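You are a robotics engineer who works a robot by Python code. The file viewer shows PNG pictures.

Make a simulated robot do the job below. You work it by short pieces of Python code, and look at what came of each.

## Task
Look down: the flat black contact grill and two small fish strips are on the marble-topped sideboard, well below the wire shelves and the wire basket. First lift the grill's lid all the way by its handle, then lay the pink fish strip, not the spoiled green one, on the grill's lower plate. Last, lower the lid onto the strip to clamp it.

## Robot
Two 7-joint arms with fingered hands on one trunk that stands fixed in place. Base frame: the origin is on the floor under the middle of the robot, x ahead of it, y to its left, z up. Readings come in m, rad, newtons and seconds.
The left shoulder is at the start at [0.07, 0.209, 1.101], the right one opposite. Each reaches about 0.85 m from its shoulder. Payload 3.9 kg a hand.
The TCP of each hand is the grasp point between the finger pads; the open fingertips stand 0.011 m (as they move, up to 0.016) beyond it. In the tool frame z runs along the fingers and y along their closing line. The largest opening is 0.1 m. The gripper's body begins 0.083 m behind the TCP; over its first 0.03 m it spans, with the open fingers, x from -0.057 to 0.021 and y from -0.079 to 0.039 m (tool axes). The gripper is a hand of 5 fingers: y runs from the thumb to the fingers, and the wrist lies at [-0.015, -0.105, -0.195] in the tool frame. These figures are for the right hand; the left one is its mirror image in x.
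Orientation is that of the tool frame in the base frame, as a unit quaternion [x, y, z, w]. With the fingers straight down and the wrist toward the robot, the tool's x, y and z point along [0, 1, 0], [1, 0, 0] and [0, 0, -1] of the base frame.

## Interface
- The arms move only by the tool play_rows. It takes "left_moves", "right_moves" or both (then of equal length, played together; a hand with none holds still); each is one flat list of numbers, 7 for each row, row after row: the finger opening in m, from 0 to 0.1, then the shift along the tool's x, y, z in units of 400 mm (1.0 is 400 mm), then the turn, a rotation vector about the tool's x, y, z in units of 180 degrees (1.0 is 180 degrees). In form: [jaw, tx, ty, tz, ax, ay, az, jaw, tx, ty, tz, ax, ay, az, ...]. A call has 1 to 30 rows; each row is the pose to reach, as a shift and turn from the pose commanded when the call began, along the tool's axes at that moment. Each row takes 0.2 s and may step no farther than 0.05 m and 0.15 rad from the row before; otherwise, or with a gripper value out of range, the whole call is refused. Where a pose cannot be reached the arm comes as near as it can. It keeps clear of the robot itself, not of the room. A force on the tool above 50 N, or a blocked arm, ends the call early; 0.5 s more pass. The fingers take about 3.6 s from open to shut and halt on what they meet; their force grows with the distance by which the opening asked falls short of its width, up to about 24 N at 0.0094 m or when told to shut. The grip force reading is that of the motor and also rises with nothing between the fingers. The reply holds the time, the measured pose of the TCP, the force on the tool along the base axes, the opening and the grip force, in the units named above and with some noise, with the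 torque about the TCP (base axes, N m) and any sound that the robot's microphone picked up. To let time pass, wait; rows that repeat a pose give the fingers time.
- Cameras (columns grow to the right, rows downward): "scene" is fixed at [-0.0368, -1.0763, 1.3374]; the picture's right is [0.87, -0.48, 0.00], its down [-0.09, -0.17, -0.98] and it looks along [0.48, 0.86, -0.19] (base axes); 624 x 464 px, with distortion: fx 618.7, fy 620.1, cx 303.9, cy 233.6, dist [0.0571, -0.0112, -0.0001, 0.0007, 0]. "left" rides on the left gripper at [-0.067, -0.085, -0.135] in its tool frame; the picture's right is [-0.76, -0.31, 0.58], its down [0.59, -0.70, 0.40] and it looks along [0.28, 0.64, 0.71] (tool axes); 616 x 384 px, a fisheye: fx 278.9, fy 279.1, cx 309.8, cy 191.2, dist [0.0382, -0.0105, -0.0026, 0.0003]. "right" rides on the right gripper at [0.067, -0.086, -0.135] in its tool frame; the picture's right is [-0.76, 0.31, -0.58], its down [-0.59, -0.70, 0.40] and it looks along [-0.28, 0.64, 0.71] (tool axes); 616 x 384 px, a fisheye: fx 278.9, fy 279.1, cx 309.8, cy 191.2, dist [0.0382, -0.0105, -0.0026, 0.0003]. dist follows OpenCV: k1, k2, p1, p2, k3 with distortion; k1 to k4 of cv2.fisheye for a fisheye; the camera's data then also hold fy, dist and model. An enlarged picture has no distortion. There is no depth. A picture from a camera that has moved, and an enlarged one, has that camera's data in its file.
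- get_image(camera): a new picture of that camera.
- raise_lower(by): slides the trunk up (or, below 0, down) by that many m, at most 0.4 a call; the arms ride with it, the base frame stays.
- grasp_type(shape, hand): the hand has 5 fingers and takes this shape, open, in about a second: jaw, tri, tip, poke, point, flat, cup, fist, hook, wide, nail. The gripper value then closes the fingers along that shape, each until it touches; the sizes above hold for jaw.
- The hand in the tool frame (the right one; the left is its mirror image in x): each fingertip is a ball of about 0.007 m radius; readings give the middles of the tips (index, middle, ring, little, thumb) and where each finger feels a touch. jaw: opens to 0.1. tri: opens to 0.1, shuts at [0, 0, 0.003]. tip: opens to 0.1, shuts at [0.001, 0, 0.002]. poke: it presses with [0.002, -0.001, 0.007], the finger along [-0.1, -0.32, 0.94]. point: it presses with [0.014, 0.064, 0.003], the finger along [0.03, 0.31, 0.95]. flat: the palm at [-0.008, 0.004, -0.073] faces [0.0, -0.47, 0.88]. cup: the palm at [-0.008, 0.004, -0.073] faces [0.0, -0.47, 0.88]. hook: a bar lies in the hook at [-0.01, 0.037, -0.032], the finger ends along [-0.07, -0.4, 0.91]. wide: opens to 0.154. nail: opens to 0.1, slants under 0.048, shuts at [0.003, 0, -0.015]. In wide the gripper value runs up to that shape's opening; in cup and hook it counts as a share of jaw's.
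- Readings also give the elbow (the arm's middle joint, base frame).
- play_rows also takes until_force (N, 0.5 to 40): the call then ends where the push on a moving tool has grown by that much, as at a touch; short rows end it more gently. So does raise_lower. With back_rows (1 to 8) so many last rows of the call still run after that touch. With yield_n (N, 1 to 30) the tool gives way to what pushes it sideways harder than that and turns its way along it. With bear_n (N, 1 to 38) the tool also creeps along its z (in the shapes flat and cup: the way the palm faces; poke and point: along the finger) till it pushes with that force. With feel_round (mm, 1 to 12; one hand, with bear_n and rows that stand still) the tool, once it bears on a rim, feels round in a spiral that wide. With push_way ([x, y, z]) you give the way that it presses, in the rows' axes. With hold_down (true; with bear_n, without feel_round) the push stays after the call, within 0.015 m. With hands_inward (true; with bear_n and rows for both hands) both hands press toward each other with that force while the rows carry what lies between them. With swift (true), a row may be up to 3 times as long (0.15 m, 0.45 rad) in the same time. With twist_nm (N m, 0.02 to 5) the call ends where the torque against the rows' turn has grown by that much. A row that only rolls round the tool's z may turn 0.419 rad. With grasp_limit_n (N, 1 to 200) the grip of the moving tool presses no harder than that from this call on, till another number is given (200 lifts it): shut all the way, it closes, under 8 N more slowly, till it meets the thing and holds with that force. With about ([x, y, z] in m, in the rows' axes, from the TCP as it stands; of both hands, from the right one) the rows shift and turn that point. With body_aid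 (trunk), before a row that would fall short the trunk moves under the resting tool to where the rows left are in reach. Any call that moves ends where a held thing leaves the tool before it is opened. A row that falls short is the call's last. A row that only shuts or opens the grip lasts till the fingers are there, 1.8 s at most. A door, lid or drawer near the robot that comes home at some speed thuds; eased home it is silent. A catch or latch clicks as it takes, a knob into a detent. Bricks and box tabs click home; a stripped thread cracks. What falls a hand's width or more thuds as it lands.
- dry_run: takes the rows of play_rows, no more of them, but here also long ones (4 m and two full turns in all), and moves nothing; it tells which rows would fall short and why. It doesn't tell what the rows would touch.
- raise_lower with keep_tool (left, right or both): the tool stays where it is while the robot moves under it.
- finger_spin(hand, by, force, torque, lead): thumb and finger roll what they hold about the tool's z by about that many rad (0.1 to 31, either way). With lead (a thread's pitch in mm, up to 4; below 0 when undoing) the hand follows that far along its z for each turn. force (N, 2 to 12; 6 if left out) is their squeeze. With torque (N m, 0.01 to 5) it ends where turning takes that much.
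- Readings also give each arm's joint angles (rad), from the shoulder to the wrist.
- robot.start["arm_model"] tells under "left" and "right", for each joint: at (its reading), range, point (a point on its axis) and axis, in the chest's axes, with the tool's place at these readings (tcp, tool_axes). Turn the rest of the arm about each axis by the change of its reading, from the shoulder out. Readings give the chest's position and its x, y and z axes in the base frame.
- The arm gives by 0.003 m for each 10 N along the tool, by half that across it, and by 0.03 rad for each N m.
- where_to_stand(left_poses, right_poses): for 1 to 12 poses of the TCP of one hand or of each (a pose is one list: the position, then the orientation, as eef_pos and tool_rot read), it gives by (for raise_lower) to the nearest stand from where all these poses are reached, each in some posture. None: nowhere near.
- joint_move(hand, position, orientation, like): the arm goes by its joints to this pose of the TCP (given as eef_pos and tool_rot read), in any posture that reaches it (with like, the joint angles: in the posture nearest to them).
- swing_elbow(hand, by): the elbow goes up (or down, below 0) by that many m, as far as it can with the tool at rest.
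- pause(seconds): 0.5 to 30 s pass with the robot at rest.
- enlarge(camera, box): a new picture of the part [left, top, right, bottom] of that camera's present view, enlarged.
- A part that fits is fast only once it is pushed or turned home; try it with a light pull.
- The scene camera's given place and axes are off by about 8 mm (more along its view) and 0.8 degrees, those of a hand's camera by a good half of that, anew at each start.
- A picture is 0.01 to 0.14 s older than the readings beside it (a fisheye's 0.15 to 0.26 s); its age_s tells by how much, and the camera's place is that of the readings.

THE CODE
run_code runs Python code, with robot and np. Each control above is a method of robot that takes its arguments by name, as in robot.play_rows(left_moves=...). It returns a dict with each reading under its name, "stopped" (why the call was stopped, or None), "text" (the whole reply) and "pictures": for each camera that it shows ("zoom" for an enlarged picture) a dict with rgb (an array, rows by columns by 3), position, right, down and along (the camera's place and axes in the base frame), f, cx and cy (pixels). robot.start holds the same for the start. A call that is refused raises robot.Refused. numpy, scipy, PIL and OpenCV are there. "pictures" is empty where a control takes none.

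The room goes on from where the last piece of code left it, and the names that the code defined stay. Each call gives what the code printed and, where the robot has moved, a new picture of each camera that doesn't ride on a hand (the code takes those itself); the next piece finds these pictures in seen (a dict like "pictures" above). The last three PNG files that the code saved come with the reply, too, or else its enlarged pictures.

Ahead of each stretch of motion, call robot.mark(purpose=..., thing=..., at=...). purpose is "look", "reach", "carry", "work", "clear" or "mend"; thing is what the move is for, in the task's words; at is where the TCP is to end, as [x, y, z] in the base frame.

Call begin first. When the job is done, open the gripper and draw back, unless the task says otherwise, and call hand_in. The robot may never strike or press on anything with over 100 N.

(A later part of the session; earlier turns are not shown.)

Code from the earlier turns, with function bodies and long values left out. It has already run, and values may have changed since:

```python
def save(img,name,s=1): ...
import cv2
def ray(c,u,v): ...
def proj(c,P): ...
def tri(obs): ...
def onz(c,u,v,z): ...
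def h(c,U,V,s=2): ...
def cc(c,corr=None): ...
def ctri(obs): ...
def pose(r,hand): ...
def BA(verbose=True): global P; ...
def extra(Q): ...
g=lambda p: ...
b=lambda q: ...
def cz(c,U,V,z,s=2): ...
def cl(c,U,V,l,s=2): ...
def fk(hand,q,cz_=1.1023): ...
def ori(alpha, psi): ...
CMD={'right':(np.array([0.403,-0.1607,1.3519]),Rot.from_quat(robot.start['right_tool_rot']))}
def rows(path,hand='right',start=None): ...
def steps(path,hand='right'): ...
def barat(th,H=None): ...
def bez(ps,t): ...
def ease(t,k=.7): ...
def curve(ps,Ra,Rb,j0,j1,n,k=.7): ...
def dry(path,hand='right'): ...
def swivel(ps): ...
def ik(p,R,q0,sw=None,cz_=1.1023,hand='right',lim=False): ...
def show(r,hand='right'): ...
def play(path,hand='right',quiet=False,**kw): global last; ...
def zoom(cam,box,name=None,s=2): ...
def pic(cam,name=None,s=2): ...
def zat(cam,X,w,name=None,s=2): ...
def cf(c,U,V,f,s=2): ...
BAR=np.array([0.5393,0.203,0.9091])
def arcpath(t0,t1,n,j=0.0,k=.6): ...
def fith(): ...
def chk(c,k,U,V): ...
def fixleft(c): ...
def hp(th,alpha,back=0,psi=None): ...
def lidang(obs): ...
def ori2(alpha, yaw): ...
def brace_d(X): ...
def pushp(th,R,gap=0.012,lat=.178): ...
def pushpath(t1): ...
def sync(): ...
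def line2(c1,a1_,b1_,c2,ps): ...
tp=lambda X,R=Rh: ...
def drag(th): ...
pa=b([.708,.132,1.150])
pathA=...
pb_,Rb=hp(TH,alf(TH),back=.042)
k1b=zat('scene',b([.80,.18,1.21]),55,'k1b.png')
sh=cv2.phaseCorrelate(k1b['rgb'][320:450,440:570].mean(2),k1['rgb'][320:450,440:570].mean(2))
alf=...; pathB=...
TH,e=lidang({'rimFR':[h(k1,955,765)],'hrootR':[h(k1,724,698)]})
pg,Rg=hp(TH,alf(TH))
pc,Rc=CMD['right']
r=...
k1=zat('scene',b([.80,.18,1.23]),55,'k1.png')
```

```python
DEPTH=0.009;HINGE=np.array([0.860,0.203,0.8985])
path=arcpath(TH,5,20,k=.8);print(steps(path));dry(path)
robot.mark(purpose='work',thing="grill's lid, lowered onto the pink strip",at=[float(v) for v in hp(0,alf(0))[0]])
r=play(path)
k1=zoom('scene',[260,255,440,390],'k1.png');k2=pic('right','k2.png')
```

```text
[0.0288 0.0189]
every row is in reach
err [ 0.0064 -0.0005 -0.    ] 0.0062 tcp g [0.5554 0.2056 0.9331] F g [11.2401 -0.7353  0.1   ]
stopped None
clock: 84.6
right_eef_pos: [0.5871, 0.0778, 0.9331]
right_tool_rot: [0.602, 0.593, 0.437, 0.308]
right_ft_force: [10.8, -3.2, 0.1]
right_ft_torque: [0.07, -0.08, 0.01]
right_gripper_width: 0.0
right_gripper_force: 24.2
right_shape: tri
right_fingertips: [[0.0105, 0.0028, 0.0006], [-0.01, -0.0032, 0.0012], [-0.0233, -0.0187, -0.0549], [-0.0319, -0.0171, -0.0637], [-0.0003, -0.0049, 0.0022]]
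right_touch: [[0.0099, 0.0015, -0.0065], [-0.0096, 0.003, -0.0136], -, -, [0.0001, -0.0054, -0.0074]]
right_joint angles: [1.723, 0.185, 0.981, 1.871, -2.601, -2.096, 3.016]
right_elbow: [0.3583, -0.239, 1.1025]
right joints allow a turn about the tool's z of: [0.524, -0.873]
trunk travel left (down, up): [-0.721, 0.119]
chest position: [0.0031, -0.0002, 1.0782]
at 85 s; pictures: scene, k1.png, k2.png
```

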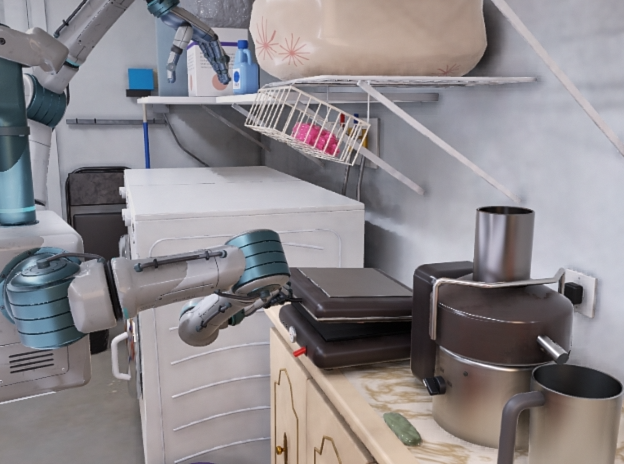

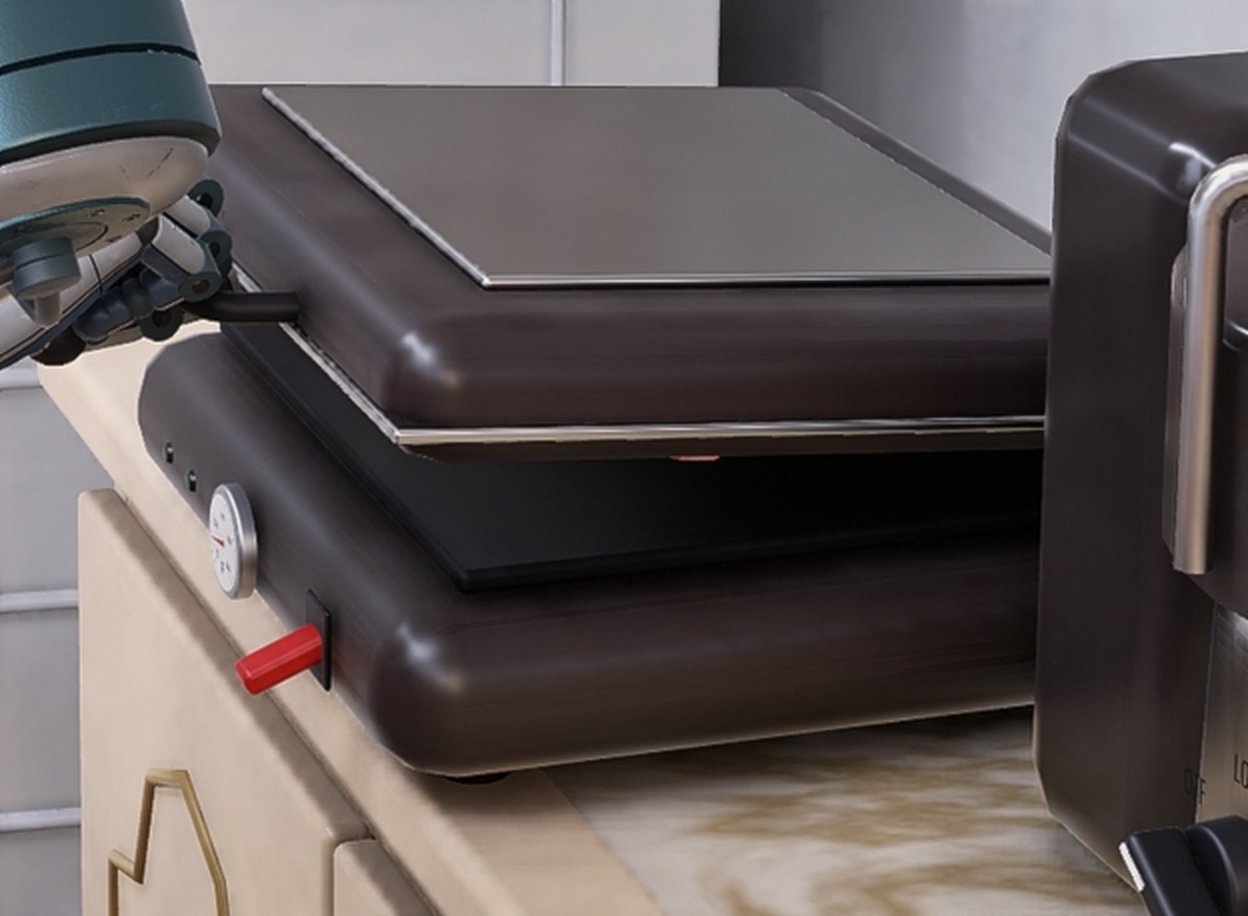

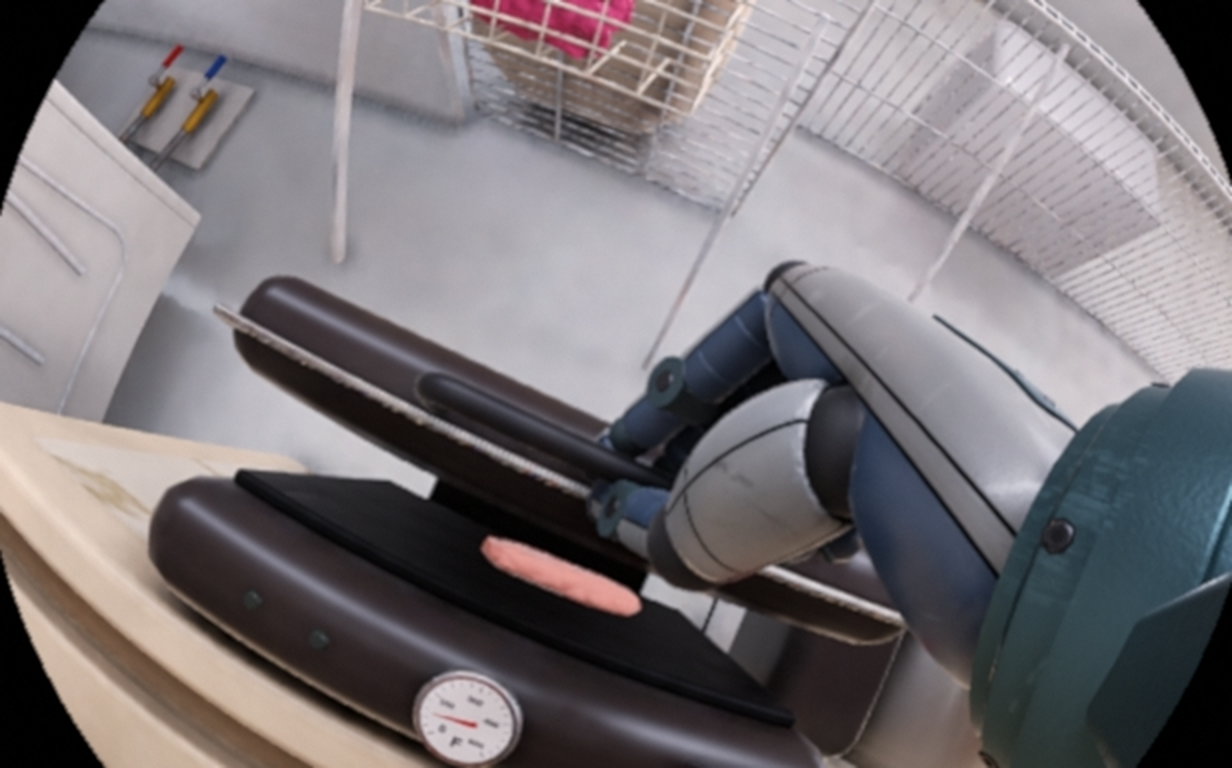

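```python
path=[(hp(t,alf(t)+1)[0]+b([.005,0,0]),hp(t,alf(t)+1)[1],0.0) for t in (4.3,3.5,2.7,2,1.3,.7,.2,-.3,-.8,-1.3,-1.8)]
dry(path)
r=play(path,until_force=9)
k1=zoom('scene',[260,255,440,390],'k1.png');k2=zat('right',b([.70,.2,.88]),60,'k2.png')
```

```text
every row is in reach
err [ 0.0023 -0.0014  0.0108] 0.0119 tcp g [0.554  0.2047 0.906 ] F g [4.7606 0.258  0.5   ]
stopped stopped in row 11 (right hand): the force on the tool changed by as much as was asked; the commanded pose now lies on the row's line, as far along as the tool got
clock: 87.5
right_eef_pos: [0.5855, 0.0773, 0.906]
right_tool_rot: [0.599, 0.592, 0.442, 0.31]
right_ft_force: [4.7, -0.8, 0.5]
right_ft_torque: [0.08, -0.01, 0.04]
right_gripper_width: 0.0
right_gripper_force: 23.9
right_shape: tri
right_fingertips: [[0.0111, 0.0035, 0.0015], [-0.01, -0.0032, 0.0012], [-0.0233, -0.0187, -0.0549], [-0.0319, -0.0171, -0.0637], [0.0008, -0.0022, 0.002]]
right_touch: [[0.0092, 0.0022, -0.007], [-0.008, 0.002, -0.0142], -, -, [0.0, -0.0054, -0.0072]]
right_joint angles: [1.623, 0.182, 0.976, 1.813, -2.688, -2.101, 3.021]
right_elbow: [0.3589, -0.2361, 1.0772]
right joints allow a turn about the tool's z of: [0.349, -0.873]
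trunk travel left (down, up): [-0.721, 0.119]
chest position: [0.0002, 0.0003, 1.0786]
stopped in row 11 (right hand): the force on the tool changed by as much as was asked; the commanded pose now lies on the row's line, as far along as the tool got
at 87 s; pictures: scene, k1.png, k2.png
```

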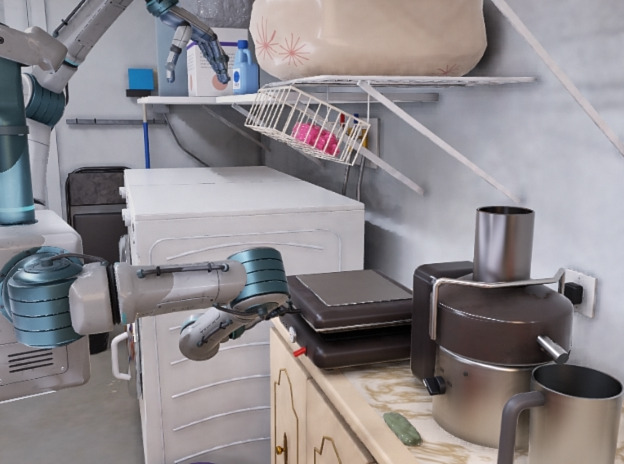

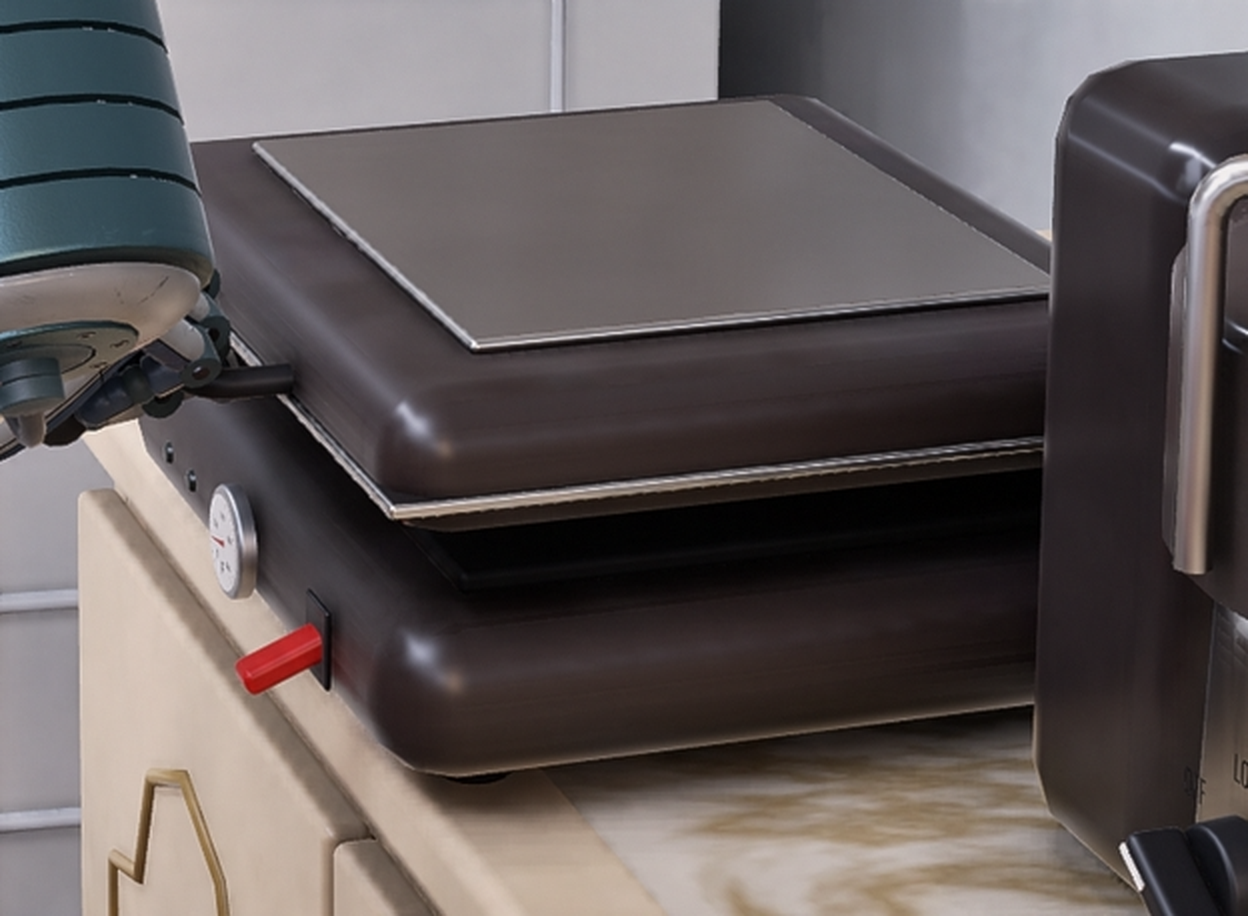

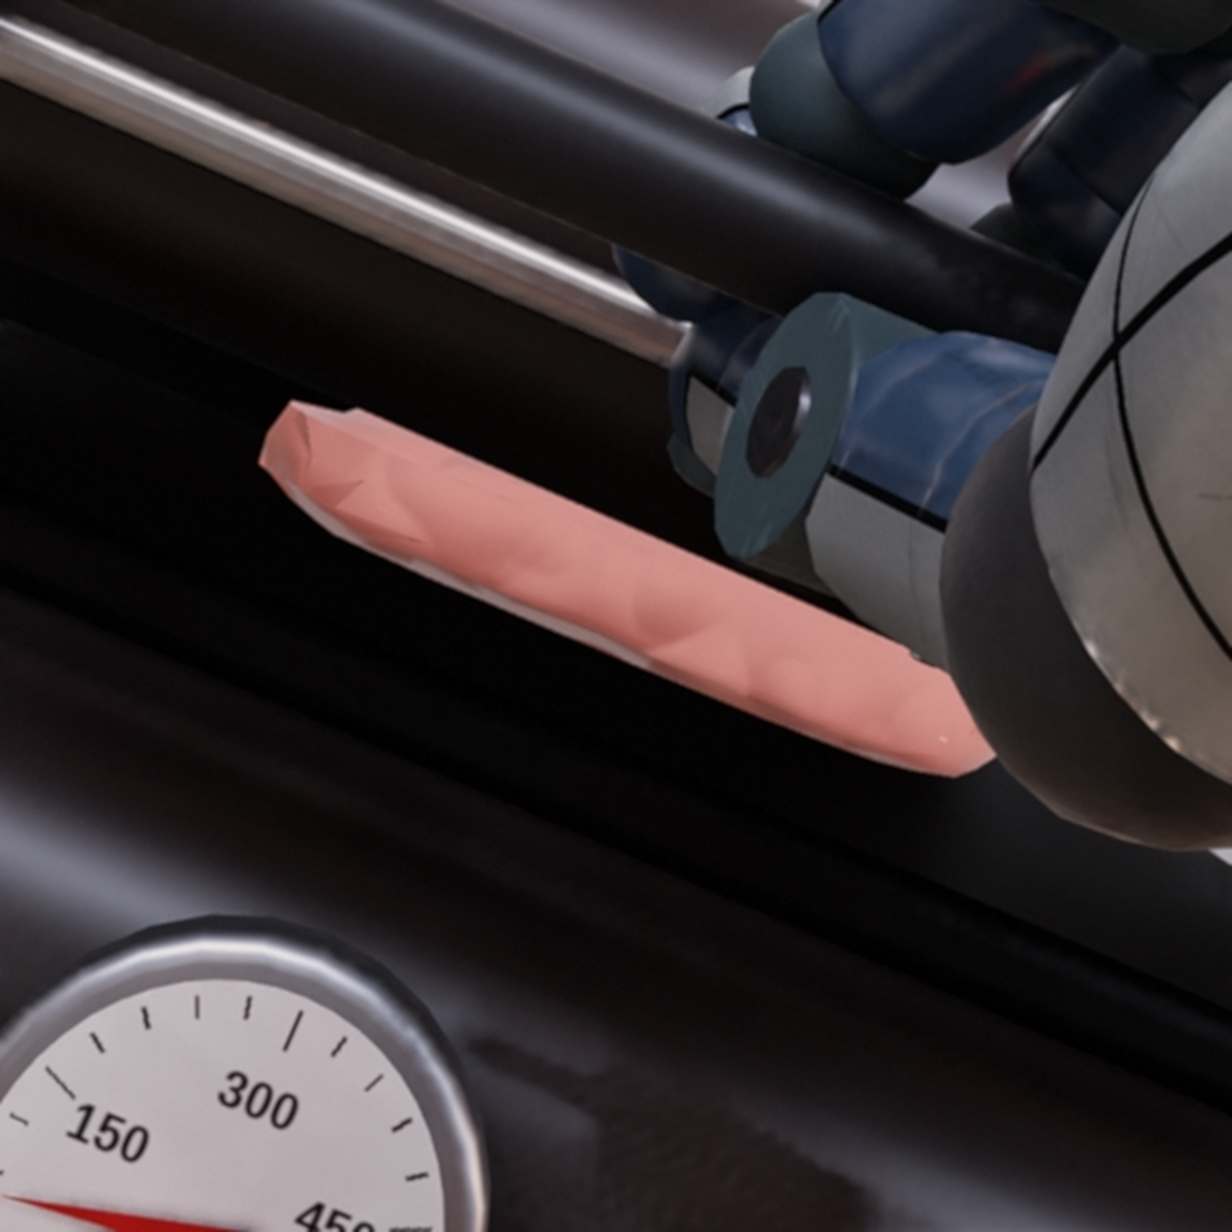

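```python
pc,Rc=sync();zc=Rc.apply([0,0,1]);yc=Rc.apply([0,1,0])
path=[(pc-zc*s-yc*y,Rc,.02) for s,y in [(0,0),(.001,.0005),(.003,.001),(.005,.002),(.007,.003),(.009,.003),(.014,.003),(.024,.003),(.038,.003)]]
pend=b([.45,.12,.97]);Rend=ori(48,15)
path+=curve([path[-1][0],path[-1][0]-zc*.04,pend],Rc,Rend,.03,.06,7,k=.5)
print(steps(path));t=robot.dry_run(right_moves=rows(path))['text'];print(t)
if t.startswith('every row'):
    robot.mark(purpose='clear',thing="grill lid's handle",at=[float(v) for v in pend])
    r=play(path)
k1=zoom('scene',[260,255,440,390],'k1.png');k2=zat('right',b([.70,.2,.88]),70,'k2.png');k3=zoom('left',[330,100,580,260],'k3.png')
```

```text
sync [-0.0026  0.0015 -0.0015] [ 0.0095 -0.0046 -0.0059]
[0.0214 0.067 ]
every row is in reach
right fingertips at the last pose, as now bent (base frame): [[0.47, 0.028, 0.974], [0.463, 0.008, 0.965], [0.413, -0.008, 0.993], [0.408, -0.018, 0.998], [0.465, 0.019, 0.967]]
err [ 0.0014 -0.001  -0.0007] 0.0043 tcp g [0.4514 0.119  0.9693] F g [-0.0846 -0.5318  0.5   ]
stopped None
clock: 92.8
right_eef_pos: [0.4665, 0.0164, 0.9693]
right_tool_rot: [0.693, 0.615, 0.318, 0.203]
right_ft_force: [-0.2, -0.5, 0.5]
right_ft_torque: [0.01, 0.01, -0.02]
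right_gripper_width: 0.0607
right_gripper_force: 0.1
right_shape: tri
right_fingertips: [[0.0092, 0.0369, 0.0038], [-0.0084, 0.0369, 0.003], [-0.0231, -0.0167, -0.0412], [-0.0334, -0.0158, -0.0491], [-0.0001, -0.0383, 0.0028]]
right_joint angles: [1.457, 0.539, 1.491, 2.417, -2.204, -2.416, 2.761]
right_elbow: [0.3288, -0.3312, 1.0492]
right joints allow a turn about the tool's z of: [0.873, -0.524]
trunk travel left (down, up): [-0.721, 0.119]
chest position: [0.0006, -0.0008, 1.0801]
at 93 s; pictures: scene, k1.png, k2.png, k3.png
```

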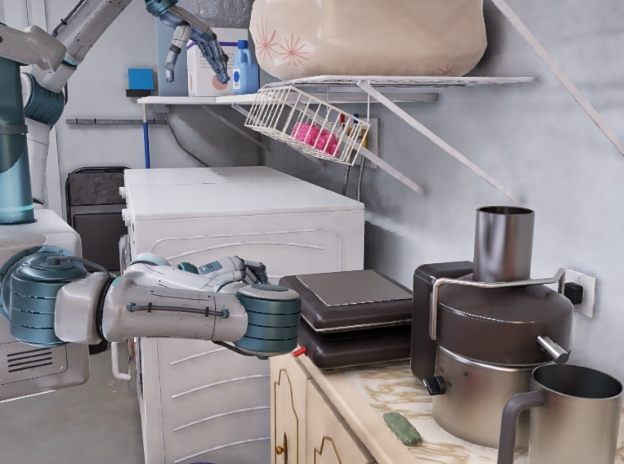

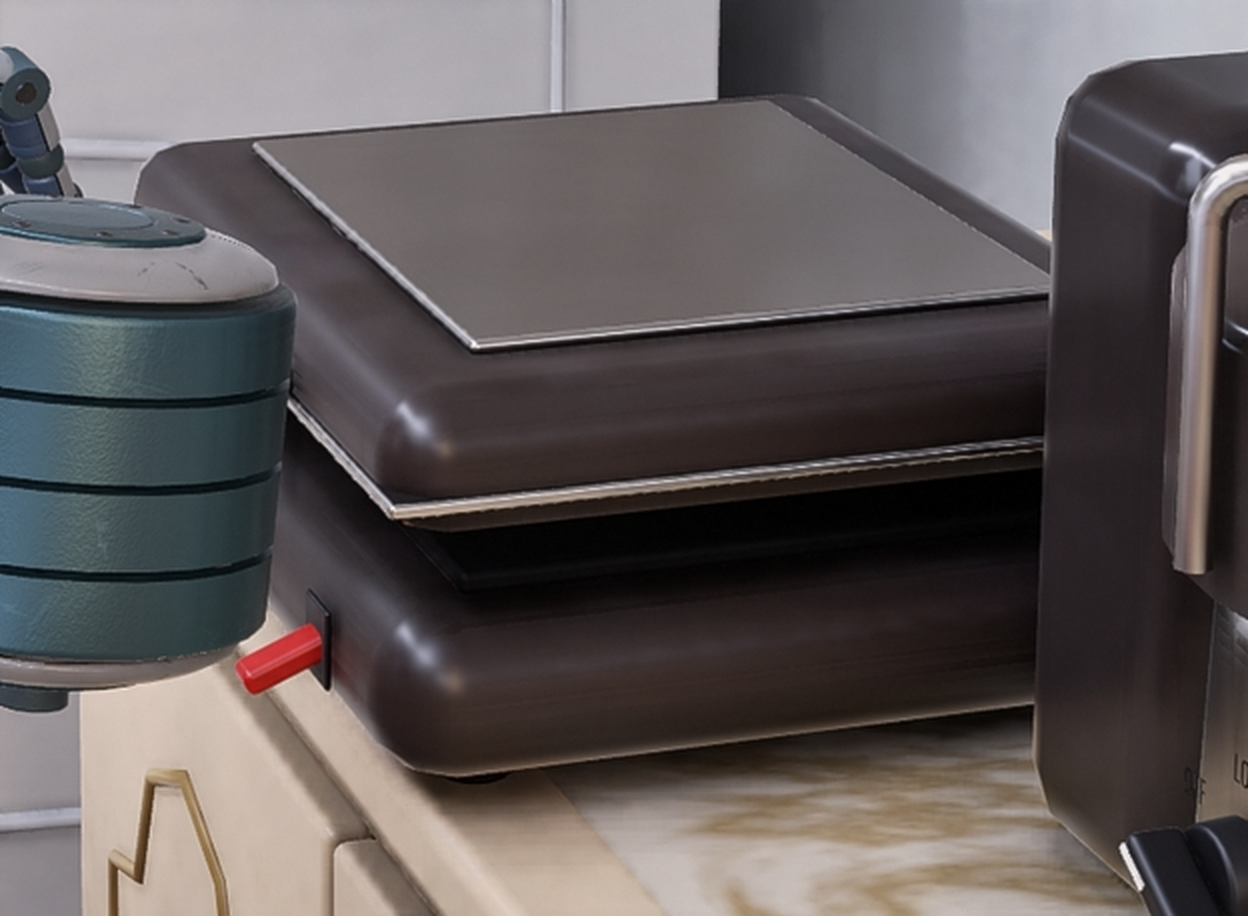

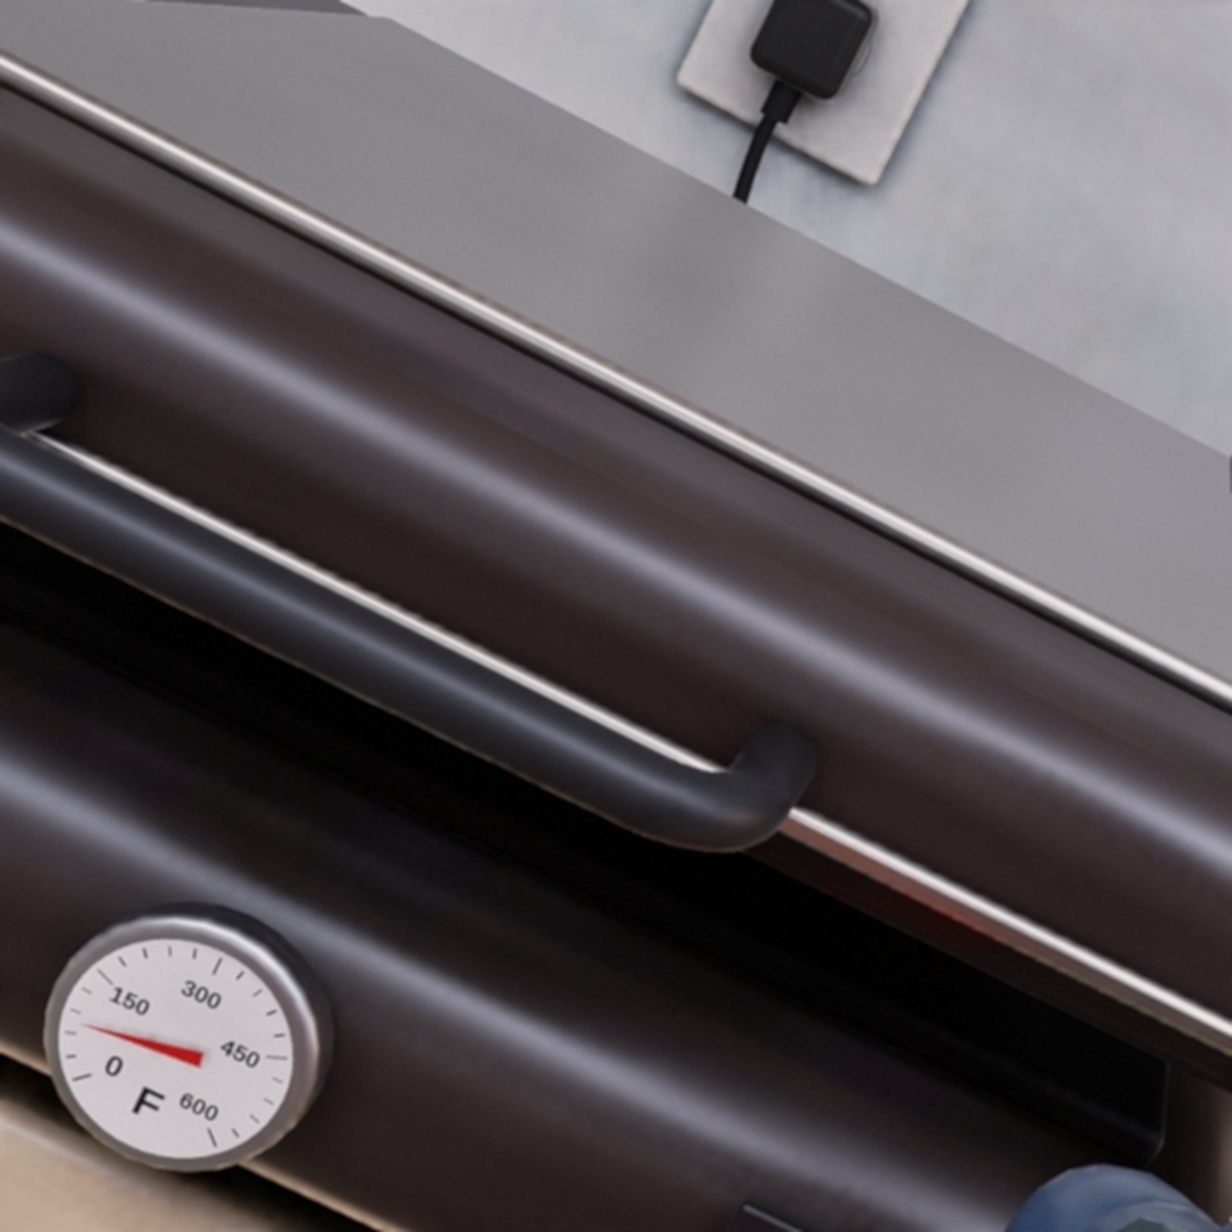

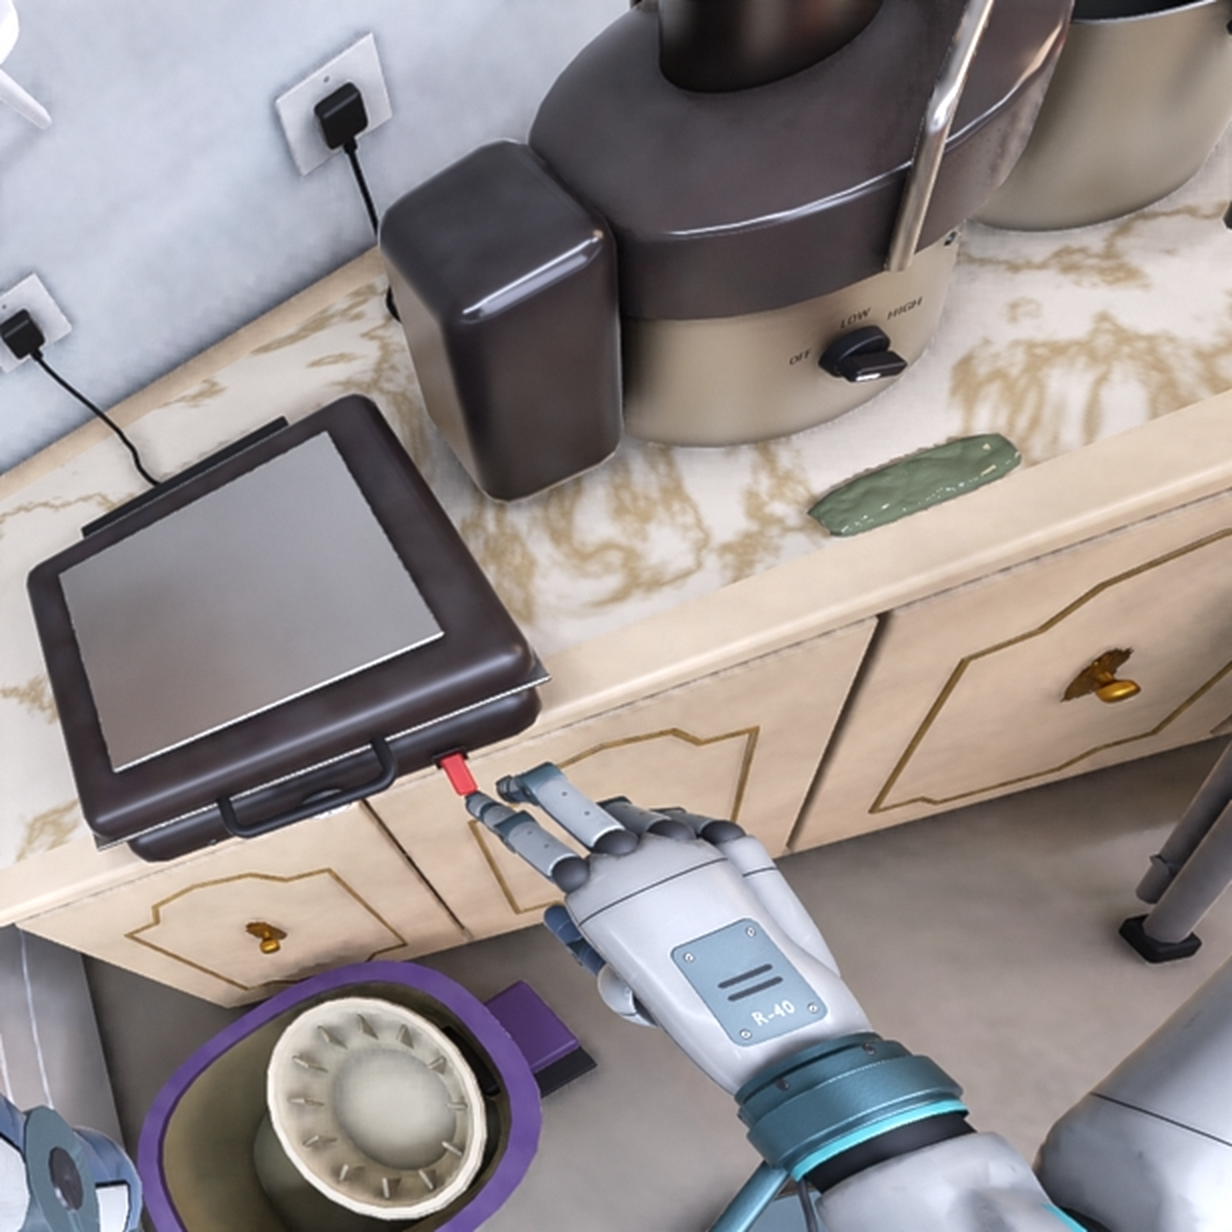

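Request:
hand_in()

```text
Handed in.
```

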